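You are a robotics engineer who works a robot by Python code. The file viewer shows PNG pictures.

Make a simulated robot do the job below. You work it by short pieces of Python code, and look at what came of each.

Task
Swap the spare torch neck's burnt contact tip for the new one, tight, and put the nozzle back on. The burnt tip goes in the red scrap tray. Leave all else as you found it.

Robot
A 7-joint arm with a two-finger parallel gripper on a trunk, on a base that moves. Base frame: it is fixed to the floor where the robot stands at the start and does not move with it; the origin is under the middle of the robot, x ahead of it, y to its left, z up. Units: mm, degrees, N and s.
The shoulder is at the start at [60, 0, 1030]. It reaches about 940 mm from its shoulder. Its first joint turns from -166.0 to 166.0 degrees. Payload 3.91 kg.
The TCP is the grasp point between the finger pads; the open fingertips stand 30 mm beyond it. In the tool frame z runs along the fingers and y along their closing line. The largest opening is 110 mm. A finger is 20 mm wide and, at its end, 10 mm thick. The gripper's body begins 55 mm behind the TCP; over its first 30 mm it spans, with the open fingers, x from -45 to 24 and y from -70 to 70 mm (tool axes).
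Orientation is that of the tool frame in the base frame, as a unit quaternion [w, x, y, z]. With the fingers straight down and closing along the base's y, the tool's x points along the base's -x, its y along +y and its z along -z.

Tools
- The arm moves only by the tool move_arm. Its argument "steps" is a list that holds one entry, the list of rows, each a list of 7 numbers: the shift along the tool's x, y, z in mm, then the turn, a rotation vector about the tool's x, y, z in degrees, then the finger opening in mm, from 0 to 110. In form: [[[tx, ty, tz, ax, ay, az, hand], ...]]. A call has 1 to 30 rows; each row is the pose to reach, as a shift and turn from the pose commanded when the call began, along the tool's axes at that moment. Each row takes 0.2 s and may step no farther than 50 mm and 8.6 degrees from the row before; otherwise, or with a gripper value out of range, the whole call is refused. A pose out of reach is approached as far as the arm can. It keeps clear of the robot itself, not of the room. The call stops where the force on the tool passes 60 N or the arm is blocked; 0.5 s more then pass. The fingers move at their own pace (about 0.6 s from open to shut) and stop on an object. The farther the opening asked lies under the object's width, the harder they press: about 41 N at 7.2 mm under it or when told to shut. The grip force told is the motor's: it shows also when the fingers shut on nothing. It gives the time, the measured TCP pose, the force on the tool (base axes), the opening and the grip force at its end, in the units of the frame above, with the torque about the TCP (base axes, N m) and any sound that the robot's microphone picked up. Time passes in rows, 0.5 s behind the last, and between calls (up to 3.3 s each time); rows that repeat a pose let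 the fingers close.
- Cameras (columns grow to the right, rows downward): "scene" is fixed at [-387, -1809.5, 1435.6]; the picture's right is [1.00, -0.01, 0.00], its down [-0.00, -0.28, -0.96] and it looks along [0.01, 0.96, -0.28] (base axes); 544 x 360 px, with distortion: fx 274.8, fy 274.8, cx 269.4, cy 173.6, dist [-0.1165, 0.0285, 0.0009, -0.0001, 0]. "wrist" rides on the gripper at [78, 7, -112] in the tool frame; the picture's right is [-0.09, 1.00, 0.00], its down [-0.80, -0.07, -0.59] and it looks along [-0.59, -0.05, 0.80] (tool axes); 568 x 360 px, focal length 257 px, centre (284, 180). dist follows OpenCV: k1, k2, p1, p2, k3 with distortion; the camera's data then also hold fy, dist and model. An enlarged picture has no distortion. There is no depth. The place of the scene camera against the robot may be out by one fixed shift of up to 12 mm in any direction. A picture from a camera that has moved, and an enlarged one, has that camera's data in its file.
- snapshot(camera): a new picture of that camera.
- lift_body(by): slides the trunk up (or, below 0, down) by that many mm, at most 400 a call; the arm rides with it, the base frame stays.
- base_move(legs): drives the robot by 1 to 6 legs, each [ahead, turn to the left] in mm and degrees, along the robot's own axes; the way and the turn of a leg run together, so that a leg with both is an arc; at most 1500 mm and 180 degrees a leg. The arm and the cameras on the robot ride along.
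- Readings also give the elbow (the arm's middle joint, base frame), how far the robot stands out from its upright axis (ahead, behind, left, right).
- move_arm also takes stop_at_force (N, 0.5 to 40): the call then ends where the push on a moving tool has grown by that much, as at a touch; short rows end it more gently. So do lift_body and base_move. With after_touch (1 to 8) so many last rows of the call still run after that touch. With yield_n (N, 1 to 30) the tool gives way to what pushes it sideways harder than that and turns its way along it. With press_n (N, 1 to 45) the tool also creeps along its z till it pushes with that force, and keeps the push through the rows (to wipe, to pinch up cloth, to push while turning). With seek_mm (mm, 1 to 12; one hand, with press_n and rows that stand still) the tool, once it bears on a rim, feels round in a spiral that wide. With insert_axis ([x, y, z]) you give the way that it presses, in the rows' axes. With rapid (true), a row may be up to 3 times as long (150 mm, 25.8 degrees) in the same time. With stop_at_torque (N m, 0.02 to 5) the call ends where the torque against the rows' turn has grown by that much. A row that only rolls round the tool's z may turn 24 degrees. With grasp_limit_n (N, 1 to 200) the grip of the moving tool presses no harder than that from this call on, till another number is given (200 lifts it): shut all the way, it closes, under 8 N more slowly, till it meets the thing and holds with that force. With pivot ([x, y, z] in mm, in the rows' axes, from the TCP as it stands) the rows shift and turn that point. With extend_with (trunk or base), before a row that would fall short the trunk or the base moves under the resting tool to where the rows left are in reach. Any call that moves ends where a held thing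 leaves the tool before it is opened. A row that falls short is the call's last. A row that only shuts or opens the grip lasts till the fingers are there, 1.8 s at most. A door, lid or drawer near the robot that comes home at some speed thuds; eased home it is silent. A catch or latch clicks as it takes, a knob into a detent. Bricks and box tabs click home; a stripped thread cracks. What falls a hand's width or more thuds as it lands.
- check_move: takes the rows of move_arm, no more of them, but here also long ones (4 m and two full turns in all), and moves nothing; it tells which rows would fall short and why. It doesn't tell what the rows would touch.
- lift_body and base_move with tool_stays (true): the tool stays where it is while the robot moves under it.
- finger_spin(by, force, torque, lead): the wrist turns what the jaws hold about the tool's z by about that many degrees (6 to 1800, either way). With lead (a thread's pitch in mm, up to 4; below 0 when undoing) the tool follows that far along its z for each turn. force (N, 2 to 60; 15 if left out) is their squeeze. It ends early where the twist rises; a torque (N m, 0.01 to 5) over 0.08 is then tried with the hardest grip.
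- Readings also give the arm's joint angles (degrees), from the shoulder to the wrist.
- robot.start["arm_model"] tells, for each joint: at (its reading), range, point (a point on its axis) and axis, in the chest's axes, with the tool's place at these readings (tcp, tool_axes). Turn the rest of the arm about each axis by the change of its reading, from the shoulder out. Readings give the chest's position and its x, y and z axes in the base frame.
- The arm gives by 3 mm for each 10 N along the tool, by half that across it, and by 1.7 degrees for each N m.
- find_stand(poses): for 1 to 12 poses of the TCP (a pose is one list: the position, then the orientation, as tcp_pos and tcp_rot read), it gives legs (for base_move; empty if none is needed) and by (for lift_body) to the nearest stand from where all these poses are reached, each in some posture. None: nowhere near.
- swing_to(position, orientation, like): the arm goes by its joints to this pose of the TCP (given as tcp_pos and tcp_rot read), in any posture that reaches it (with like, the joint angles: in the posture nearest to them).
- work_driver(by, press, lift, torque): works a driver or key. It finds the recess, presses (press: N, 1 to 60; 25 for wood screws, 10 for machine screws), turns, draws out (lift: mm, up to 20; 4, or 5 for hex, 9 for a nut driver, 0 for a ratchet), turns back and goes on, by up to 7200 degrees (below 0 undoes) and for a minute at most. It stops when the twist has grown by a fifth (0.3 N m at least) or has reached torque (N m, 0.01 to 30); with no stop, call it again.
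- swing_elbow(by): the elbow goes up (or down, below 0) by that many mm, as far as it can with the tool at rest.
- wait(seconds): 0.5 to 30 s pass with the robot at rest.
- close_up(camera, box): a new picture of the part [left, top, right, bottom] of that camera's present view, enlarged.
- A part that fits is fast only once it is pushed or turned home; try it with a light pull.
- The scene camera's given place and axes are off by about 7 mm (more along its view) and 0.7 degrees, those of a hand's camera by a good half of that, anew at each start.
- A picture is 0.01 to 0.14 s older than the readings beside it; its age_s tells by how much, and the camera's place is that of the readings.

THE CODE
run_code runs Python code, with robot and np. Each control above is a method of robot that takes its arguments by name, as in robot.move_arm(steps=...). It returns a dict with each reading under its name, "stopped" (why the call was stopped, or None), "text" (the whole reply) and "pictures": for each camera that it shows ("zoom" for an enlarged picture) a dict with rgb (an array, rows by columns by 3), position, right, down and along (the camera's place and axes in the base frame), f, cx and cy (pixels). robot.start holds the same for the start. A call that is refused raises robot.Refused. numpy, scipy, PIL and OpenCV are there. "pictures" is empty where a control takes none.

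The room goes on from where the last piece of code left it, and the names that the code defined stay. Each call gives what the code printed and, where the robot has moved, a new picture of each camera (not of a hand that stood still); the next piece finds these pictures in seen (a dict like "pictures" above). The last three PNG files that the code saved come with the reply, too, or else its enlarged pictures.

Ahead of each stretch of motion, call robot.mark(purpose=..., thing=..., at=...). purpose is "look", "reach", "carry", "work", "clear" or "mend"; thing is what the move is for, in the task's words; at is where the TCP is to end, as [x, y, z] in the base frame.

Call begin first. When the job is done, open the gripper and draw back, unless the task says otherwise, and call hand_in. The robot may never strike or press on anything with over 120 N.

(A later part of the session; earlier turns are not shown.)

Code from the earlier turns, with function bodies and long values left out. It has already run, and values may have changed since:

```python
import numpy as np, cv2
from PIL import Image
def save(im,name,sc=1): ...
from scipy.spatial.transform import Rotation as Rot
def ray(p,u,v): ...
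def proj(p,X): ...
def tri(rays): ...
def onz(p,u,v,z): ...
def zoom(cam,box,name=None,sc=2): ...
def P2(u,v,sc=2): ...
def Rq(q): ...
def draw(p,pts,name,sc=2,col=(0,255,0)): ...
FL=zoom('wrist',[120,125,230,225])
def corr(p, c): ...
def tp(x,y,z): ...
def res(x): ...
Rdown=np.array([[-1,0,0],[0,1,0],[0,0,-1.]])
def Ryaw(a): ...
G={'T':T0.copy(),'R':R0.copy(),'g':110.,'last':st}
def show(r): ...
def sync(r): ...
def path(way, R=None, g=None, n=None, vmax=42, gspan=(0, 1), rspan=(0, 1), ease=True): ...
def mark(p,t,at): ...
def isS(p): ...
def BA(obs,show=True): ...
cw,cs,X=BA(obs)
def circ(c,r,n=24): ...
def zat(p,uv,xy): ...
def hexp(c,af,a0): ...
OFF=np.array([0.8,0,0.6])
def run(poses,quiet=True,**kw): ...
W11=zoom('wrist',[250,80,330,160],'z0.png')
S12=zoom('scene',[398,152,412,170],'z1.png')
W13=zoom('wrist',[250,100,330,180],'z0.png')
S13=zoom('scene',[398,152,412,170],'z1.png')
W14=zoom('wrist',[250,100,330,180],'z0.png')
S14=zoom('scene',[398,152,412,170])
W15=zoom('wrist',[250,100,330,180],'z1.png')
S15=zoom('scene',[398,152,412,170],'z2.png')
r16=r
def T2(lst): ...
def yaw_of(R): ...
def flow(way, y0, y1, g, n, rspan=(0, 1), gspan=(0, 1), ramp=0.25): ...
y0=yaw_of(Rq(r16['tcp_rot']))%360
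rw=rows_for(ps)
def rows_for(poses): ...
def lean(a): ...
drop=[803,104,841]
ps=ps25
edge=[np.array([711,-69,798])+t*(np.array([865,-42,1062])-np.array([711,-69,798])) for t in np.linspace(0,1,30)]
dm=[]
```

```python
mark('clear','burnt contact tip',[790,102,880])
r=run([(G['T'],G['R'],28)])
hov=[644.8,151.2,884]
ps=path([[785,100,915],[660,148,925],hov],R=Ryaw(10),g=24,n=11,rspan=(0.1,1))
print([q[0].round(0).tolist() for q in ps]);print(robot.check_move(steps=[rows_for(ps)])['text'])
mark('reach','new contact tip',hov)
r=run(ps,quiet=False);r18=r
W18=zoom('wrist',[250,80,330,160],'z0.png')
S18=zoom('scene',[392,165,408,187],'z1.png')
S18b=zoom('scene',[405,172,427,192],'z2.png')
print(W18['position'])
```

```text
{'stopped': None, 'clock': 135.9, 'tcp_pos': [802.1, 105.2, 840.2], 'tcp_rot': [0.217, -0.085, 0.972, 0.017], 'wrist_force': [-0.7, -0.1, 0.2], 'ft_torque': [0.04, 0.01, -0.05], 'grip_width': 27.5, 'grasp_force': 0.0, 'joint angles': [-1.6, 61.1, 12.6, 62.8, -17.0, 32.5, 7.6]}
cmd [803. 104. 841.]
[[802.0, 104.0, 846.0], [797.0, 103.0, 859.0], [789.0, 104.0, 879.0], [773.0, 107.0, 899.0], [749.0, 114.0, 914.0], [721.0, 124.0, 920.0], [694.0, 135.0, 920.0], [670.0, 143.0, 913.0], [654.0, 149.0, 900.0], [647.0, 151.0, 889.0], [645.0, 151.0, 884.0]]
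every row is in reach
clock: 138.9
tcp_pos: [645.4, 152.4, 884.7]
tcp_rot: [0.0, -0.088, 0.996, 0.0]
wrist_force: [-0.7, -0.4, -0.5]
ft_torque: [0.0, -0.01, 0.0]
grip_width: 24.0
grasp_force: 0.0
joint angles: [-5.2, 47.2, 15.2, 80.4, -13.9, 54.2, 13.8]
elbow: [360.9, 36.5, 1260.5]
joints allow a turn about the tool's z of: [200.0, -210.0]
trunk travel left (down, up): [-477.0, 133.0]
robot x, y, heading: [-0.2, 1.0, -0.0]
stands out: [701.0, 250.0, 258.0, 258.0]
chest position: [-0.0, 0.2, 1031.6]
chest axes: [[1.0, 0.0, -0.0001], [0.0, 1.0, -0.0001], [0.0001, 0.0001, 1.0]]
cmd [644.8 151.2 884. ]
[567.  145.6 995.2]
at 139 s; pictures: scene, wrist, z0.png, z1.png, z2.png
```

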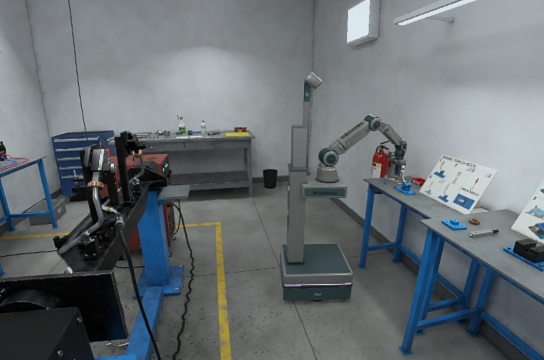

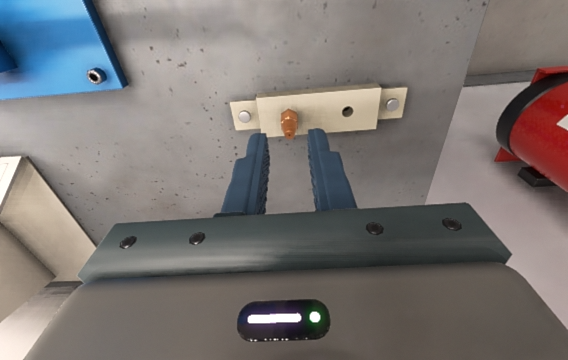

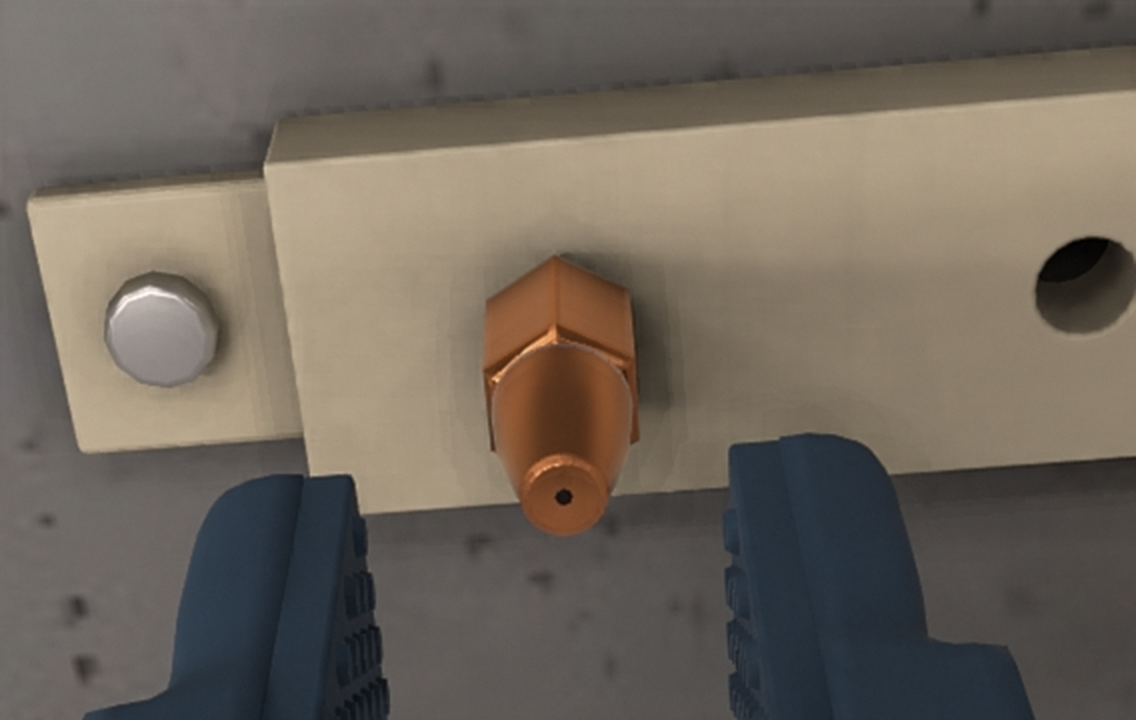

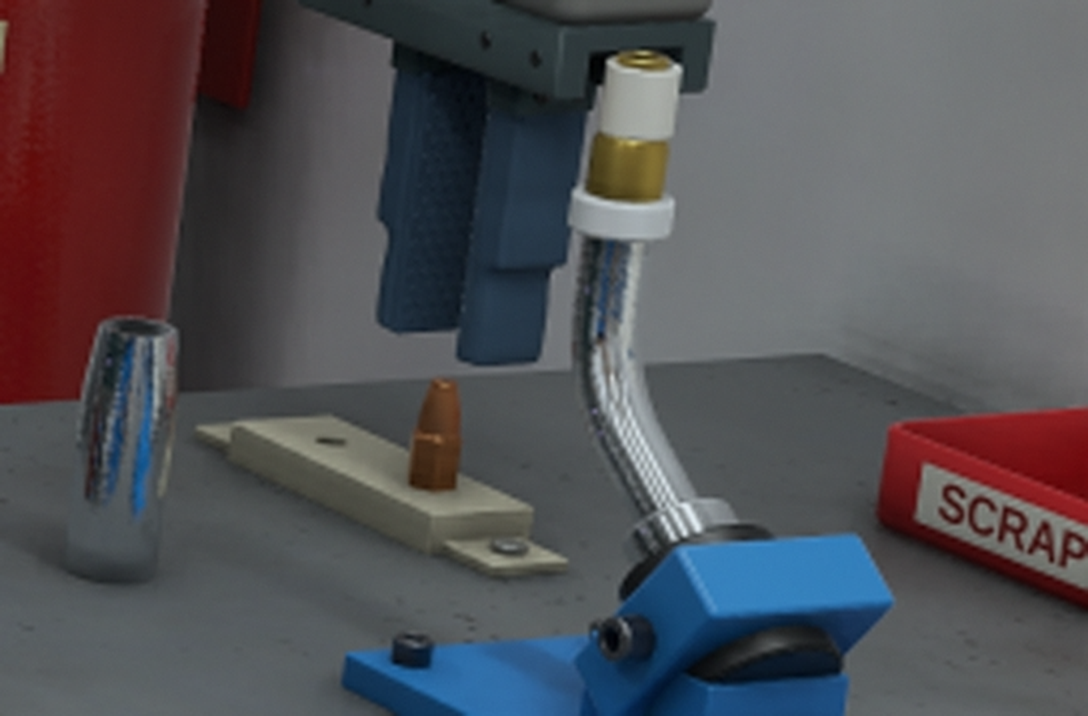

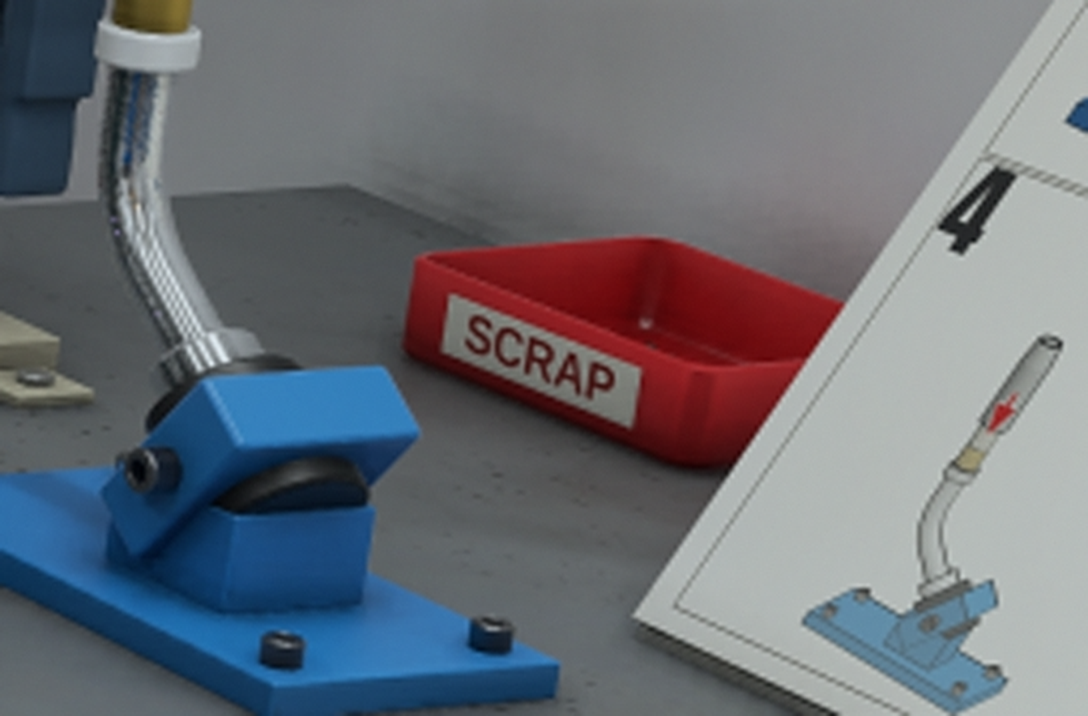

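```python
S18c=corr(S18,cs);W18k=corr(W18,cw)
ex=Ryaw(10)[:,0];ey=Ryaw(10)[:,1]
tipxy=np.array([644.9,151.1,0])
print('far finger',zat(S18c,(425,332),(tipxy+12*ey)[:2]),'near finger',zat(S18c,(505,365),(tipxy-22*ey)[:2]),'hexbot',zat(S18c,(433,490),(tipxy-6*ey)[:2]),'top',zat(S18c,(444,381),tipxy[:2]))
S13c=corr(S13,cs);nx=np.array([600.5,-6.2,0])
print('far finger',zat(S13c,(460,457),(nx+10*ey)[:2]),'near finger',zat(S13c,(550,485),(nx-20*ey)[:2]),'hexbot',zat(S13c,(490,477),(nx-6*ey)[:2]))
# camera in the tool frame
B0=np.array([FL['right'],FL['down'],FL['along']]).T
Bt=Rdown.T@B0;Ct=np.array([77.7,7.1,-111.8])
def toolcam(p):
    q=dict(p);q['position']=Ct.copy();q['right'],q['down'],q['along']=Bt.T;return corr(q,cw)
for n,p,uv,z in [('W11',W11,(543,271),30+43.7),('W13',W13,(553,297),31.5),('W14',W14,(543,301),31.7),('W18',W18,(556,255),30+45)]:
    print(n,(onz(toolcam(p),*P2(*uv),z)-[6.9,0,0]).round(2))
for n,p,uv in [('W13L',W13,(377,293)),('W13R',W13,(704,268)),('W14L',W14,(438,289)),('W14R',W14,(643,272))]:
    print(n,onz(toolcam(p),*P2(*uv),30).round(2))
print('W15',(onz(toolcam(W15),*P2(545,315),31.7)-[6,0,0]).round(2))
print('W18 top',onz(toolcam(W18),*P2(564,496),30+45-31.2).round(2))
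I=np.hstack([np.array(Image.fromarray(s['rgb'][140:300,180:330]).resize((450,480),Image.LANCZOS)) for s in (S13,S14,S15)]);save(I,'z0.png')
```

```text
far finger [643.5 162.5 851.5] near finger [649.6 128.9 851.7] hexbot [643.5 146.5 810. ] top [644.9 151.1 840.5]
far finger [597.7   4.2 976.2] near finger [605.  -26.5 976.6] hexbot [598.3 -10.3 974.6]
W11 [-0.57 -0.68 73.7 ]
W13 [ 1.29  0.12 31.5 ]
W14 [ 0.96 -0.59 31.7 ]
W18 [ 0.21  0.47 75.  ]
W13L [ 10.24 -11.66  30.  ]
W13R [10.19 10.43 30.  ]
W14L [10.18 -7.51 30.  ]
W14R [10.25  6.34 30.  ]
W15 [ 0.79 -0.54 31.7 ]
W18 top [ 0.53  0.39 43.8 ]
at 139 s; pictures: z0.png
```

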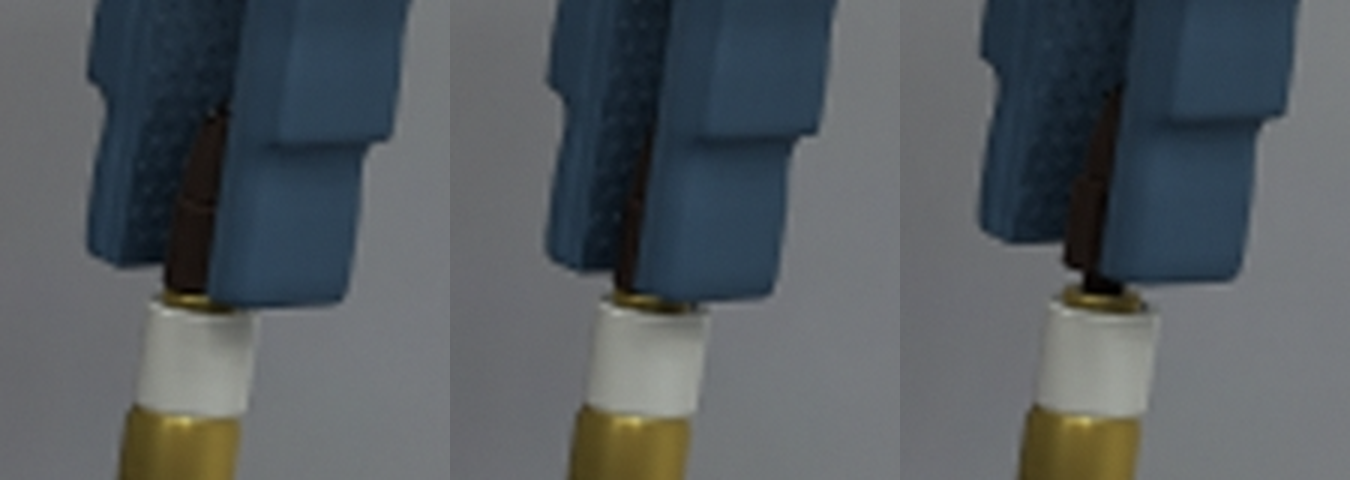

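```python
tgt=[642.6,151.9,845]
mark('reach','new contact tip',tgt)
r=run(path([tgt],g=19,n=4))
W19=zoom('wrist',[250,100,330,180],'z0.png')
S19=zoom('scene',[392,169,408,187],'z1.png')
```

```text
{'stopped': None, 'clock': 140.1, 'tcp_pos': [643.5, 152.8, 843.6], 'tcp_rot': [0.0, -0.088, 0.996, 0.0], 'wrist_force': [-0.5, -0.2, 0.1], 'ft_torque': [0.0, -0.01, 0.0], 'grip_width': 18.8, 'grasp_force': 0.1, 'joint angles': [-5.8, 50.5, 14.3, 81.3, -14.6, 50.1, 14.4]}
cmd [642.6 151.9 845. ]
at 140 s; pictures: scene, wrist, z0.png, z1.png
```

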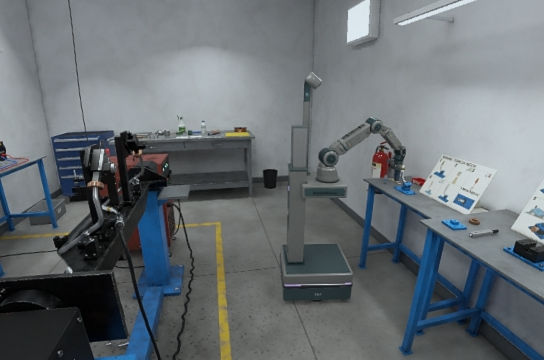

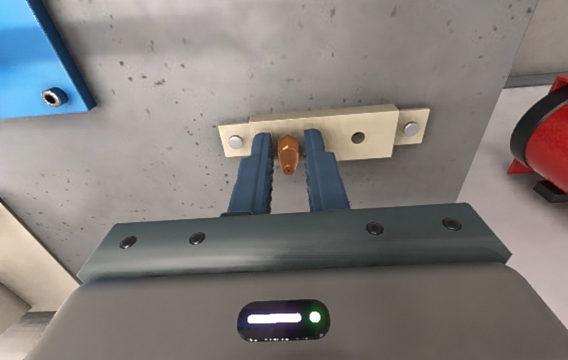

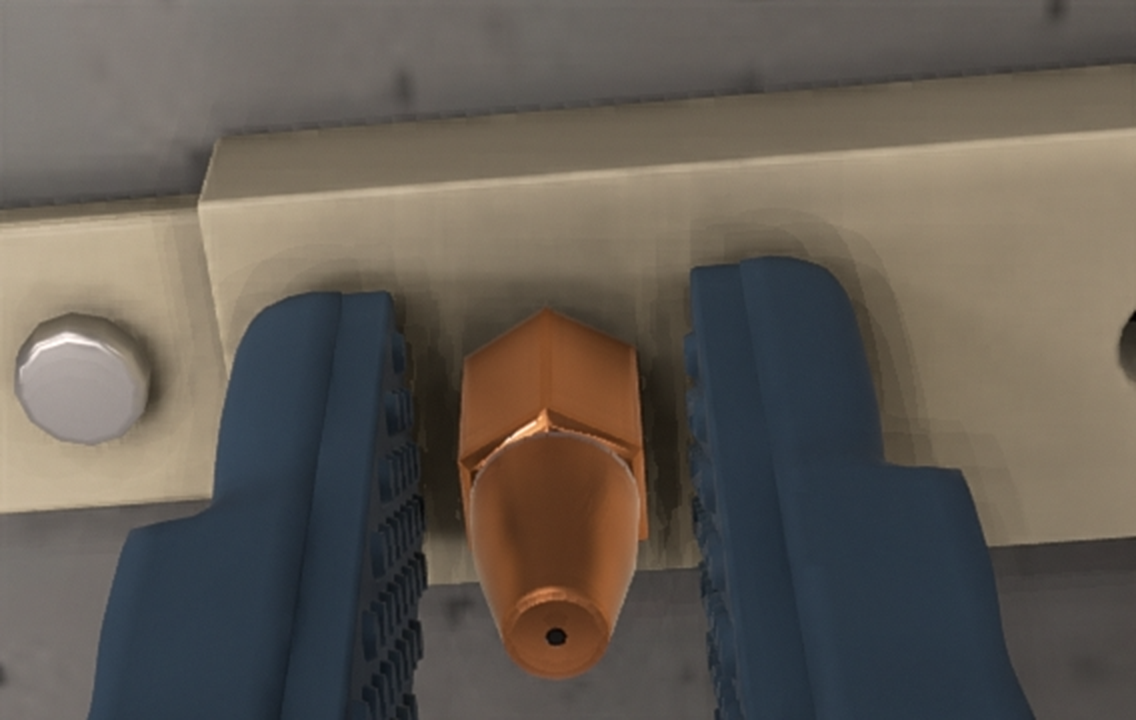

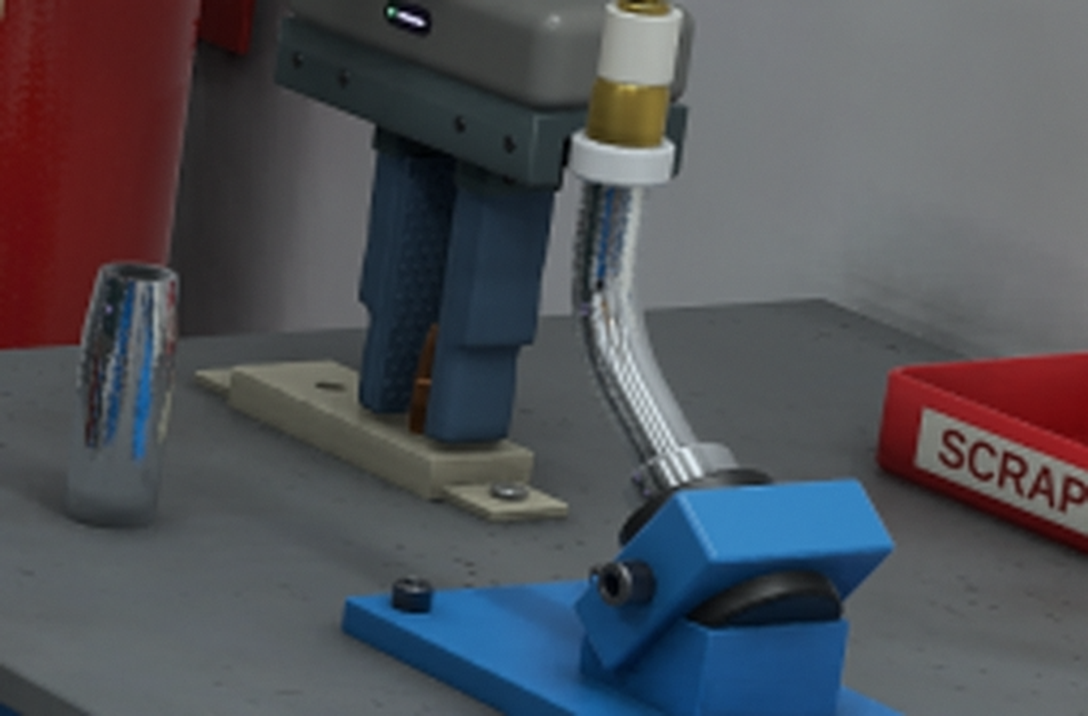

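```python
r=run([(G['T'],G['R'],0)])
W20=zoom('wrist',[250,100,330,180])
if 9<r['grip_width']<14:
    hov=[600.1,-5.7,1027]
    mark('carry','new contact tip',hov)
    p0=G['T'].copy()
    r=run(path([p0+[0,0,14]],n=3,ease=False),stop_at_force=15)
    if not r['stopped']:
        ps=path([p0+[0,0,190],[606,15,1075],hov],n=13)
        print([q[0].round(0).tolist() for q in ps])
        r=run(ps,quiet=False);r21=r
W21=zoom('wrist',[250,100,330,180],'z0.png')
S21=zoom('scene',[398,152,412,170],'z1.png')
W21b=zoom('wrist',[290,160,400,220],'z2.png')
```

```text
{'stopped': None, 'clock': 140.6, 'tcp_pos': [643.6, 152.9, 843.7], 'tcp_rot': [0.0, -0.088, 0.996, 0.0], 'wrist_force': [-0.2, 0.3, 0.7], 'ft_torque': [0.01, 0.0, -0.03], 'grip_width': 12.2, 'grasp_force': 41.1, 'joint angles': [-5.8, 50.5, 14.3, 81.2, -14.6, 50.1, 14.4]}
cmd [642.6 151.9 845. ]
{'stopped': None, 'clock': 141.6, 'tcp_pos': [642.6, 153.2, 859.3], 'tcp_rot': [0.0, -0.088, 0.996, 0.0], 'wrist_force': [0.5, 0.5, 0.5], 'ft_torque': [0.04, -0.03, -0.01], 'grip_width': 12.2, 'grasp_force': 40.6, 'joint angles': [-5.7, 49.1, 14.5, 81.3, -14.2, 51.4, 14.2]}
cmd [642.6 151.9 859. ]
[[643.0, 152.0, 865.0], [643.0, 152.0, 880.0], [642.0, 151.0, 903.0], [642.0, 148.0, 933.0], [640.0, 143.0, 967.0], [637.0, 133.0, 1002.0], [632.0, 114.0, 1034.0], [625.0, 85.0, 1055.0], [616.0, 52.0, 1061.0], [608.0, 24.0, 1057.0], [603.0, 5.0, 1044.0], [601.0, -3.0, 1032.0], [600.0, -6.0, 1027.0]]
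clock: 144.6
tcp_pos: [599.8, -4.8, 1026.4]
tcp_rot: [0.0, -0.088, 0.996, 0.0]
wrist_force: [-0.2, 1.0, -0.2]
ft_torque: [-0.01, 0.0, 0.0]
grip_width: 12.2
grasp_force: 41.0
joint angles: [12.1, 28.3, 16.5, 88.7, -8.7, 64.3, -3.8]
elbow: [269.2, -32.3, 1346.1]
joints allow a turn about the tool's z of: [230.0, -200.0]
trunk travel left (down, up): [-477.0, 133.0]
robot x, y, heading: [-0.2, 1.0, -0.0]
stands out: [647.0, 250.0, 258.0, 258.0]
chest position: [0.4, 0.5, 1031.4]
chest axes: [[1.0, 0.0, -0.0002], [0.0, 1.0, 0.0], [0.0002, 0.0, 1.0]]
cmd [ 600.1   -5.7 1027. ]
at 145 s; pictures: scene, wrist, z0.png, z1.png, z2.png
```

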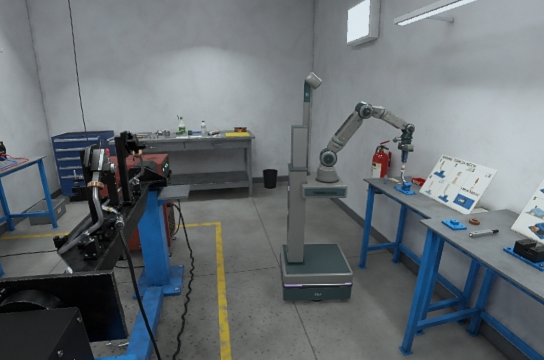

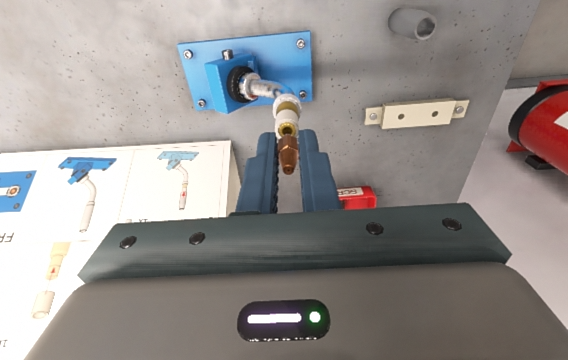

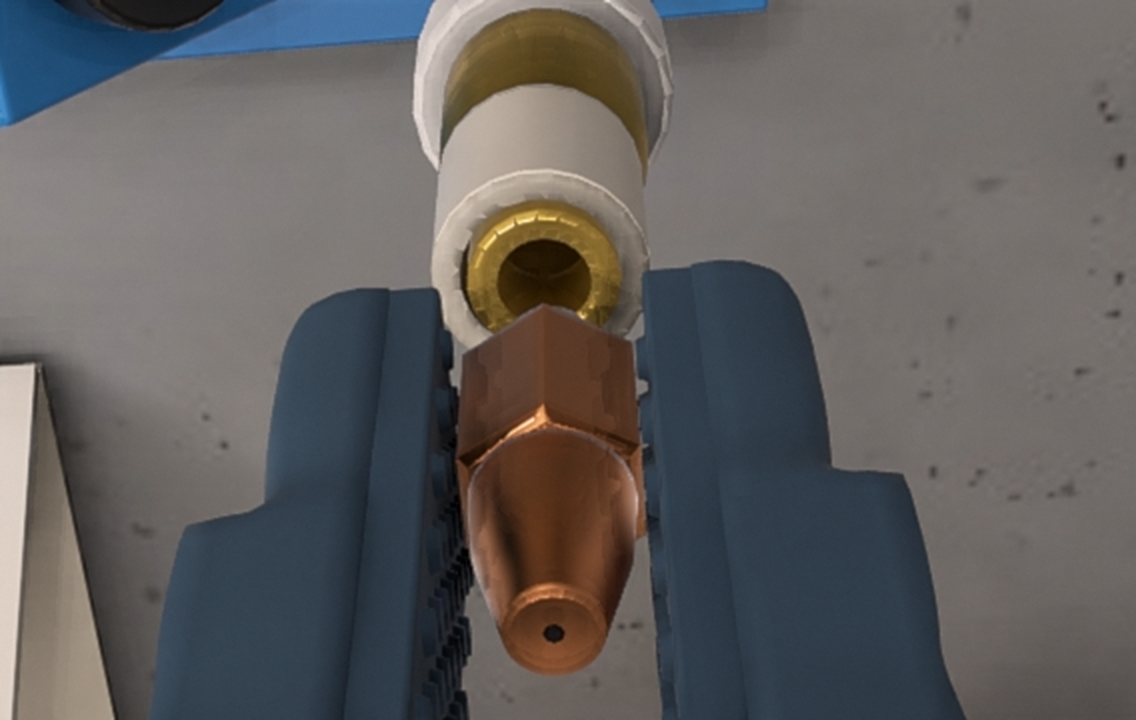

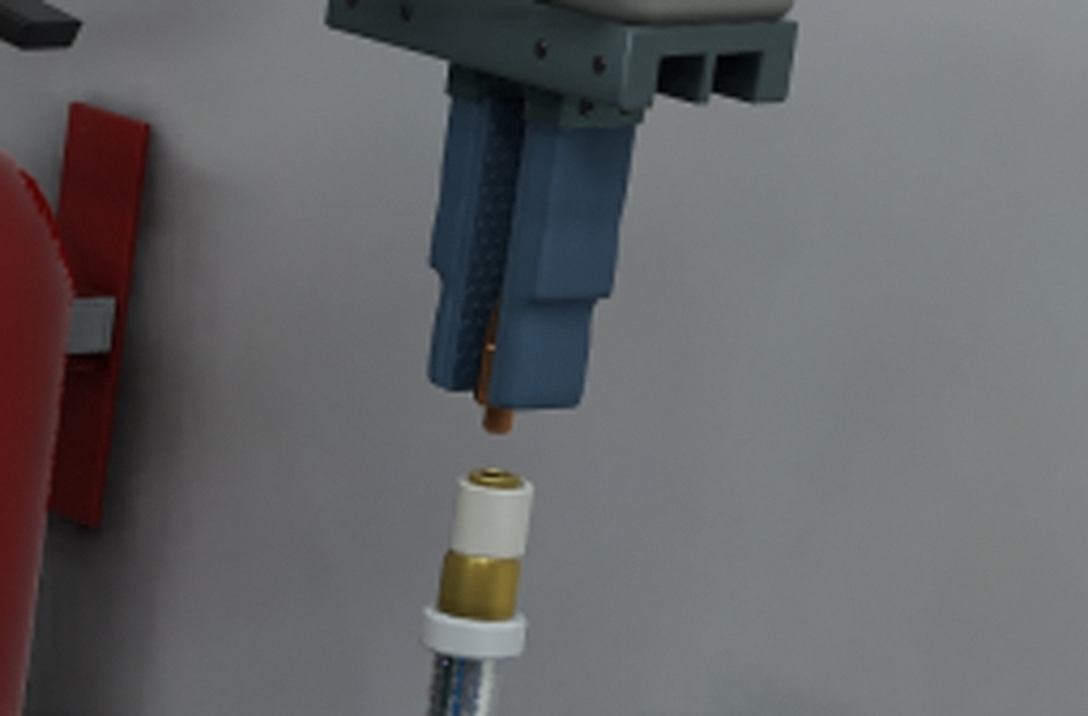

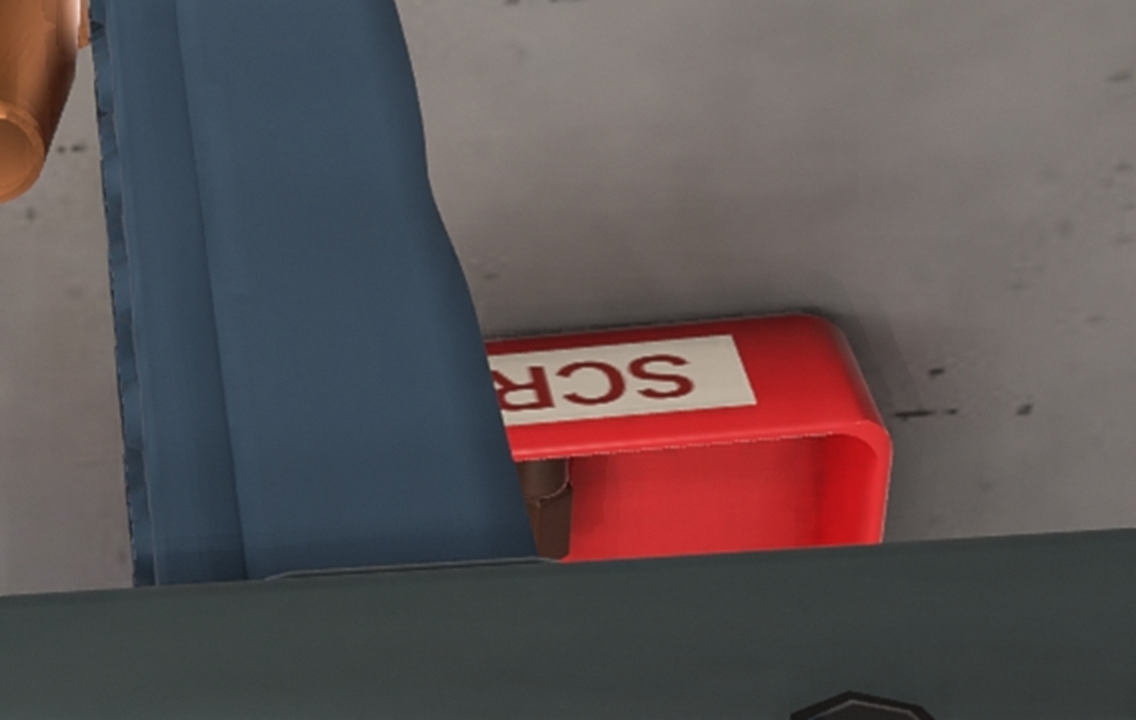

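```python
S21c=corr(S21,cs)
ff=zat(S21c,(460,390),(nx+6*ey)[:2]);nf=zat(S21c,(540,408),(nx-16*ey)[:2]);print(ff,nf)
stub=zat(S21c,(497,430),nx[:2]);hole=zat(S21c,(493,475),nx[:2]);print('stub',stub,'hole',hole)
zf=(ff[2]+nf[2])/2
tc=toolcam(W21)
print('hole in tool',onz(tc,*P2(544,283),30+zf-hole[2]).round(2))
print('tip base in tool',(onz(tc,*P2(544,304),32.2)-[6.9,0,0]).round(2),'top',onz(tc,*P2(554,633),1.2).round(2))
I=np.array(Image.fromarray(S21['rgb'][180:270,210:290]).resize((800,900),Image.LANCZOS));save(I,'z0.png')
```

```text
[594.3   2.5 994.3] [602.4 -21.5 995.3]
stub [600.6  -6.2 985.9] hole [601.1  -6.5 974.2]
hole in tool [ 5.00e-02 -1.14e+00  5.06e+01]
tip base in tool [ 0.48 -0.56 32.2 ] top [ 1.17 -0.51  1.2 ]
at 145 s; pictures: z0.png
```

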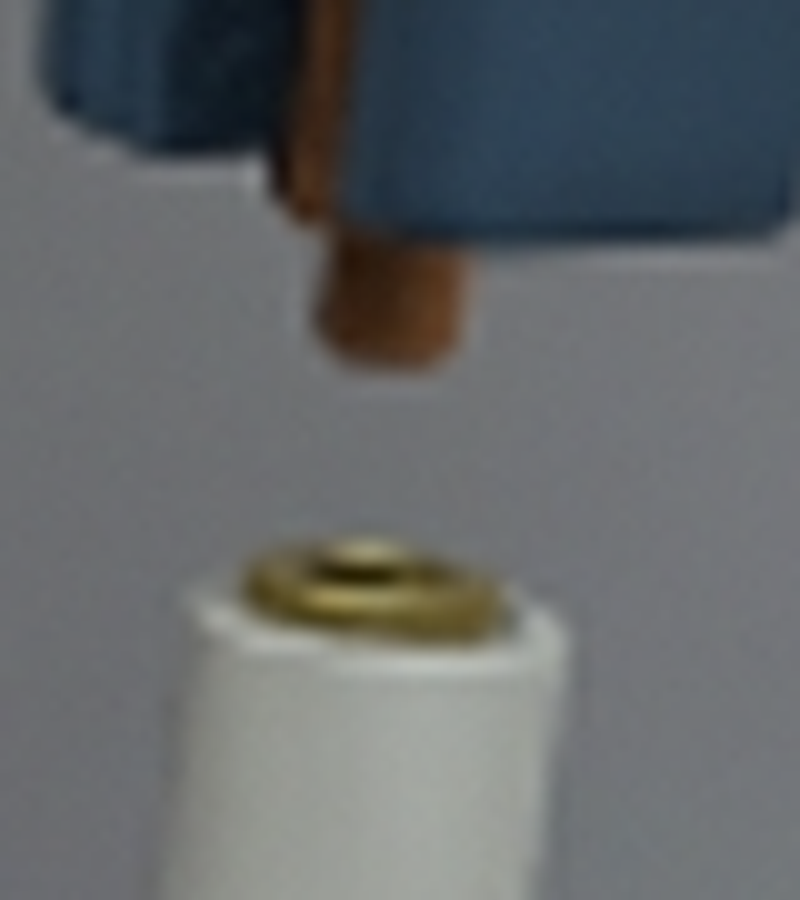

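```python
mark('carry','new contact tip',[600.6,-6.2,1014])
ps=[(np.array([600.6,-6.2,z]),G['R'],0) for z in (1023,1019.5,1017,1015.5,1014.5,1013.5,1012.5,1011.5,1010.5)]
r=run(ps,quiet=False,stop_at_force=3.5);r22=r
W22=zoom('wrist',[250,100,330,180],'z0.png')
S22=zoom('scene',[398,152,412,170],'z1.png')
```

```text
clock: 146.7
tcp_pos: [600.4, -4.1, 1013.0]
tcp_rot: [0.0, -0.088, 0.996, 0.0]
wrist_force: [1.3, 0.7, 1.0]
ft_torque: [0.02, 0.04, 0.0]
grip_width: 12.2
grasp_force: 41.5
joint angles: [12.1, 29.0, 16.3, 89.6, -8.9, 62.6, -3.7]
elbow: [275.3, -36.8, 1346.4]
joints allow a turn about the tool's z of: [230.0, -200.0]
trunk travel left (down, up): [-477.0, 133.0]
robot x, y, heading: [-0.2, 1.0, -0.0]
stands out: [647.0, 250.0, 258.0, 258.0]
chest position: [0.3, 0.6, 1031.4]
chest axes: [[1.0, 0.0, -0.0001], [0.0, 1.0, -0.0001], [0.0001, 0.0001, 1.0]]
stopped in row 8: the force on the tool changed by as much as was asked; the commanded pose now lies on the row's line, as far along as the tool got
cmd [ 600.5   -6.1 1012.5]
at 147 s; pictures: scene, wrist, z0.png, z1.png
```

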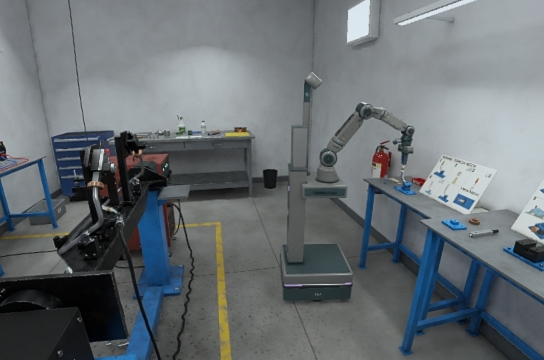

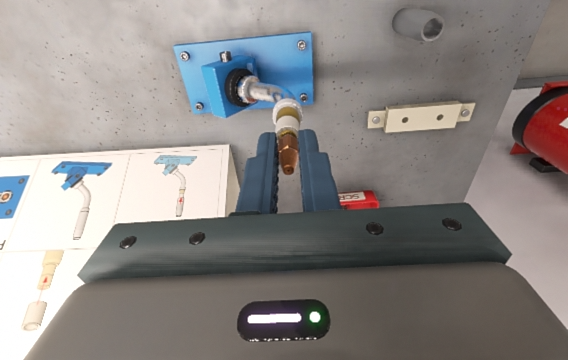

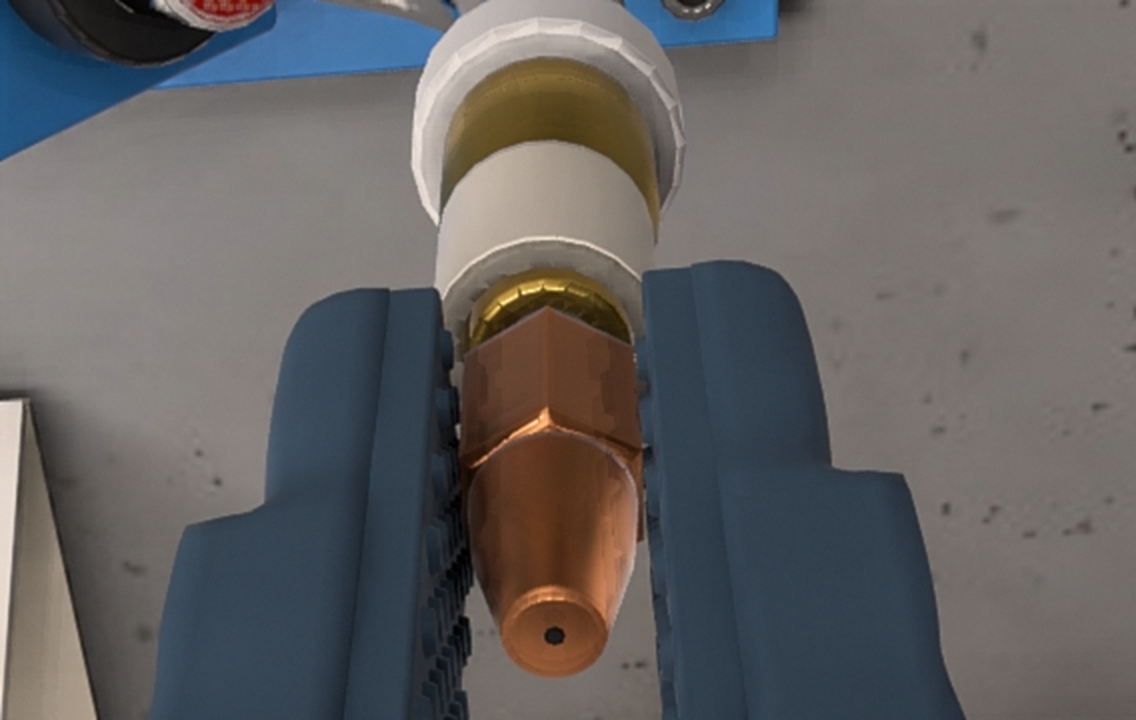

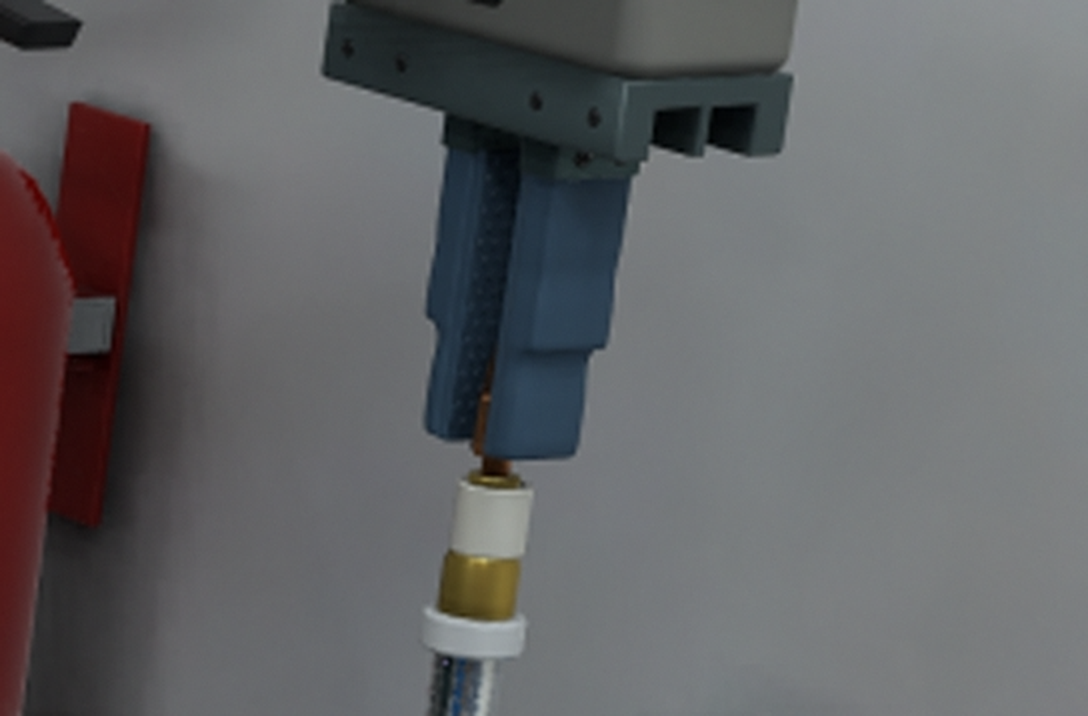

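```python
mark('work','new contact tip',[600.5,-5,1009])
r=robot.finger_spin(by=1080,force=20,torque=0.08,lead=1.25)
print(r['text']);r23=r
W23=zoom('wrist',[250,100,330,180],'z0.png')
S23=zoom('scene',[398,152,412,170],'z1.png')
```

```text
clock: 202.2
tcp_pos: [601.3, -4.3, 1011.4]
tcp_rot: [0.0, 0.997, 0.077, -0.003]
wrist_force: [0.0, 0.2, 0.3]
mean force: [-0.14, -0.09, 0.0]
ft_torque: [0.0, 0.0, 0.01]
grip_width: 21.5
grasp_force: 0.0
joint angles: [-30.3, 35.7, -45.7, 89.5, 27.0, 66.8, 150.1]
elbow: [281.2, 98.9, 1321.5]
trunk travel left (down, up): [-477.0, 133.0]
robot x, y, heading: [-0.2, 1.0, -0.0]
stands out: [703.0, 250.0, 258.0, 258.0]
chest position: [0.3, 0.6, 1031.5]
chest axes: [[1.0, 0.0, -0.0001], [0.0, 1.0, -0.0001], [0.0001, 0.0001, 1.0]]
fingers rolled: 1080.0
strokes: 7
at 202 s; pictures: scene, wrist, z0.png, z1.png
```

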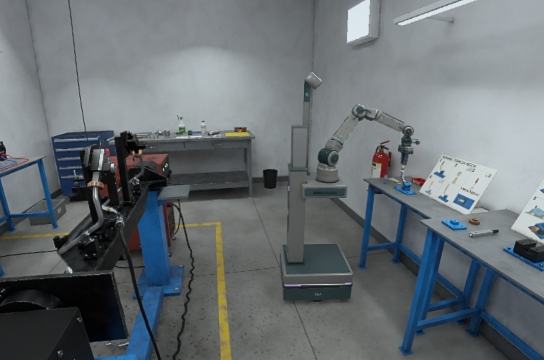

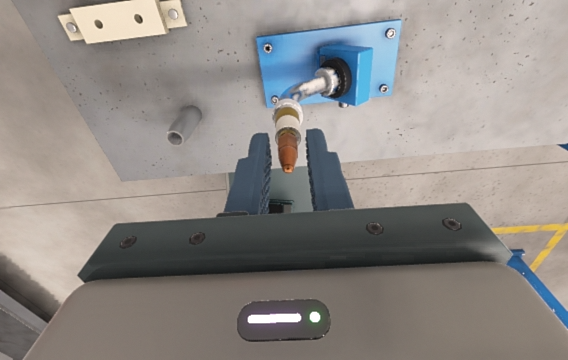

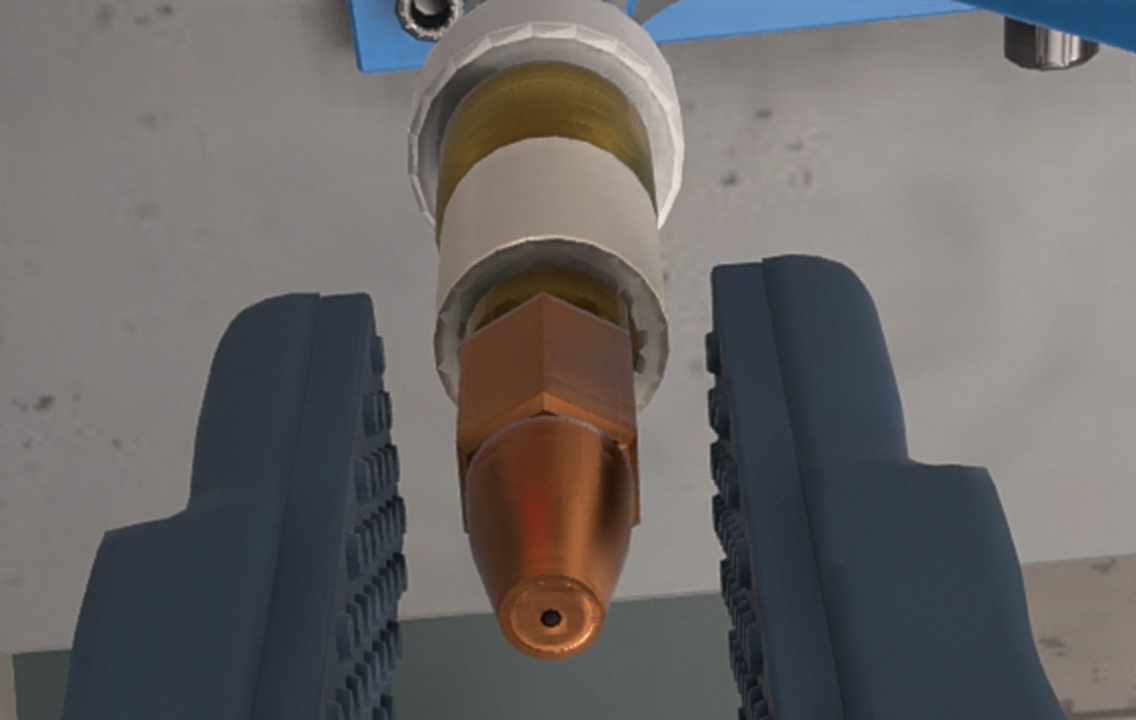

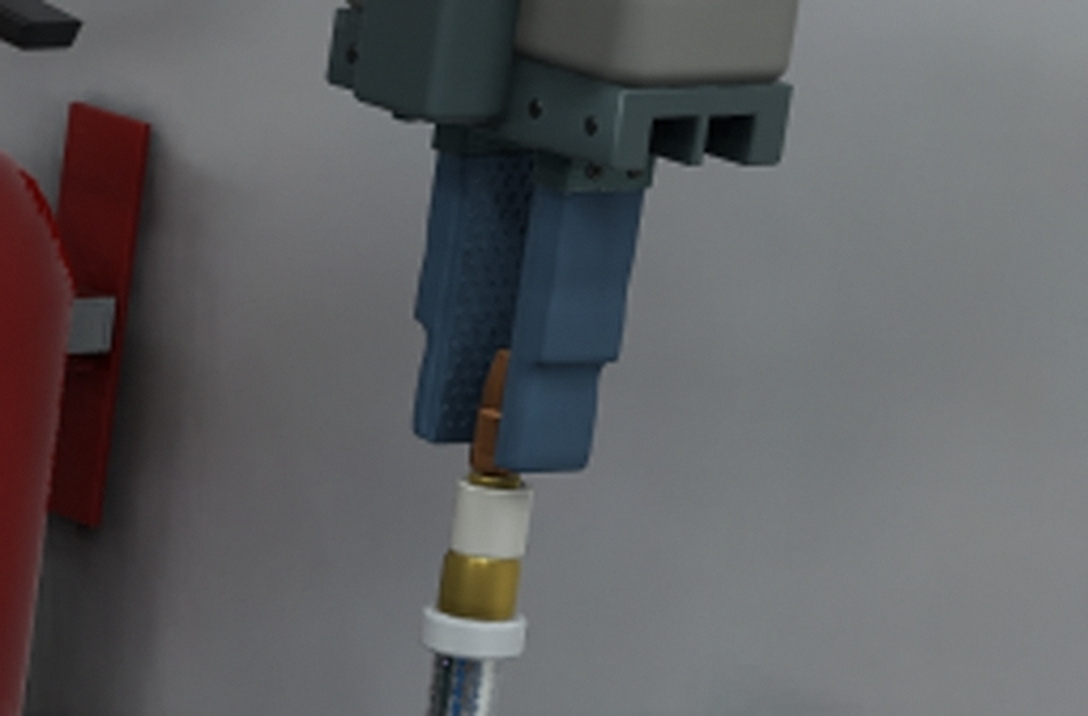

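```python
mark('work','new contact tip',[600.5,-5,1009])
r=robot.finger_spin(by=1080,force=20,torque=0.6,lead=1.25)
print(r['text']);r24=r
W24=zoom('wrist',[250,100,330,180],'z0.png')
S24=zoom('scene',[398,152,412,170],'z1.png')
```

```text
clock: 259.9
tcp_pos: [600.4, -4.1, 1008.4]
tcp_rot: [-0.004, 0.661, 0.751, 0.003]
wrist_force: [0.2, 0.4, -0.8]
mean force: [0.04, -0.08, -0.14]
ft_torque: [0.01, 0.02, -0.04]
grip_width: 21.6
grasp_force: 0.1
joint angles: [-13.1, 29.7, -19.4, 89.8, 11.4, 62.6, 73.4]
elbow: [276.2, 36.0, 1344.7]
trunk travel left (down, up): [-477.0, 133.0]
robot x, y, heading: [-0.2, 1.0, -0.0]
stands out: [659.0, 250.0, 258.0, 258.0]
chest position: [0.3, 0.6, 1031.5]
chest axes: [[1.0, -0.0001, -0.0001], [0.0001, 1.0, -0.0001], [0.0001, 0.0001, 1.0]]
fingers rolled: 592.0
strokes: 8
stopped: it turns too hard, or the strokes slip, at about 0.47 N m
at 260 s; pictures: scene, wrist, z0.png, z1.png
```

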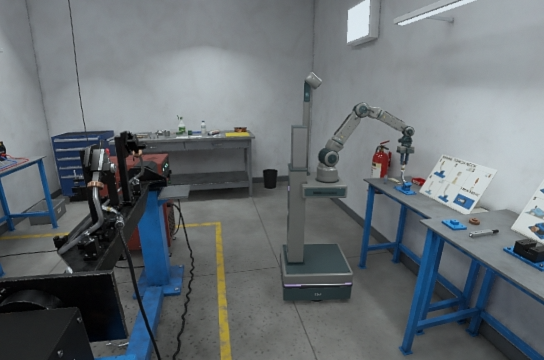

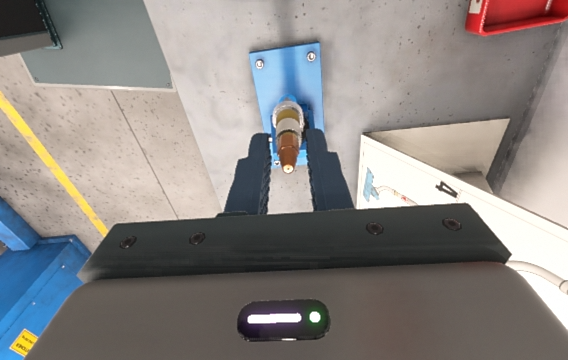

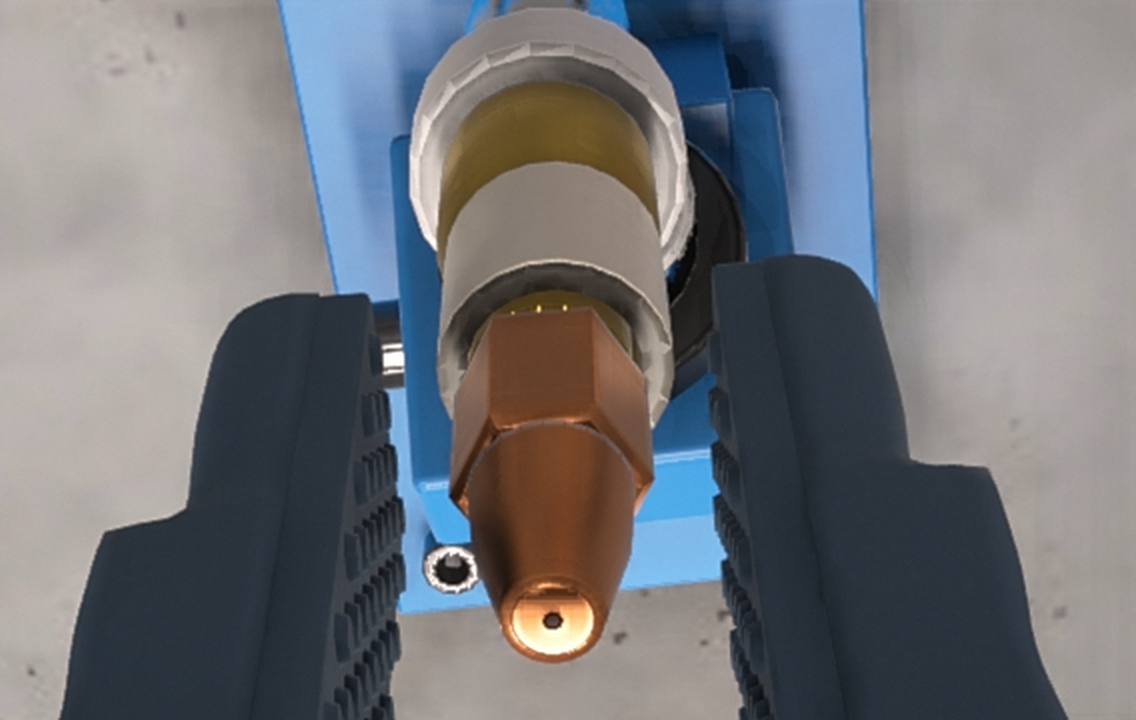

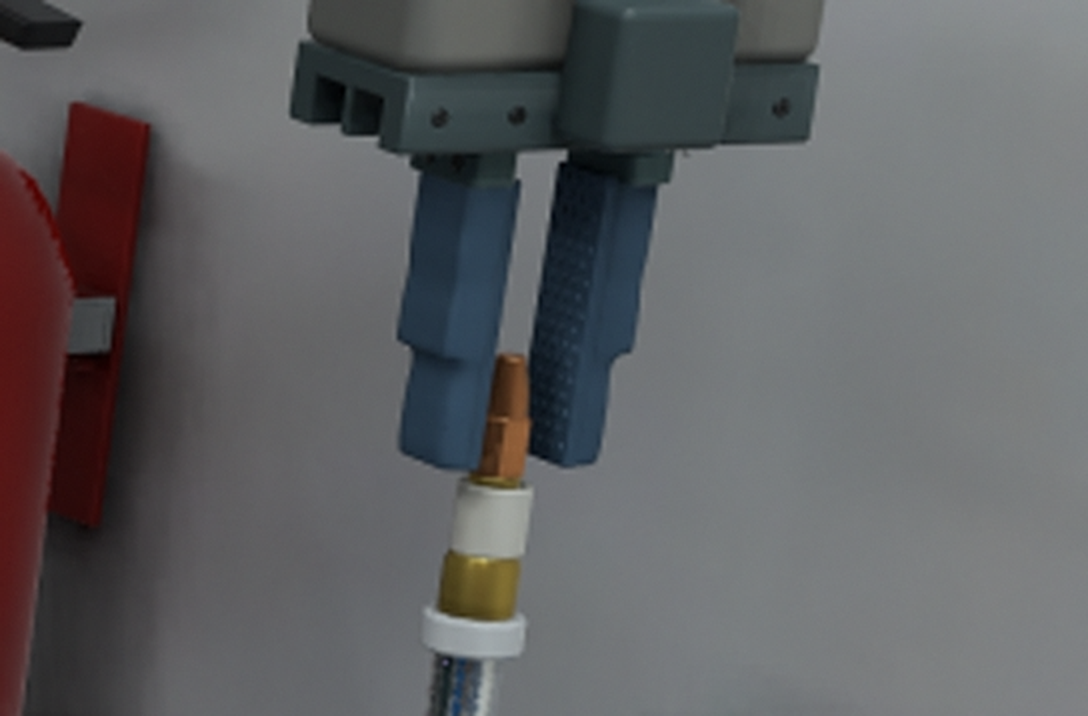

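```python
W24k=corr(W24,cw)
for z,uvs in ((974.3,[(497,312),(593,308)]),(989.3,[(450,497),(490,424),(594,421),(654,483)])):
    q=np.array([onz(W24k,*P2(*uv),z) for uv in uvs]);print(q.round(1),[np.degrees(np.arctan2(*(q[i+1]-q[i])[1::-1])).round(1) for i in range(len(q)-1)])
I=np.hstack([np.array(Image.fromarray(s['rgb'][165:285,220:280]).resize((360,720),Image.LANCZOS)) for s in (S12,S23,S24)]);save(I,'z0.png')
Wt=zoom('wrist',[455,0,568,50],'z1.png')
print(yaw_of(Rq(r24['tcp_rot'])))
# nozzle's place on the bench from the views so far
for p in (W21,W22): print(p['position'])
```

```text
[[596.8   2.6 974.3]
 [603.5   3.1 974.3]] [np.float64(4.9)]
[[594.1  -3.8 989.3]
 [596.6   1.8 989.3]
 [603.4   2.3 989.3]
 [607.6  -2.2 989.3]] [np.float64(65.9), np.float64(4.2), np.float64(-46.6)]
-82.70609577370708
[ 521.9  -10.5 1137.8]
[ 523.5  -11.8 1124.8]
at 260 s; pictures: z0.png, z1.png
```

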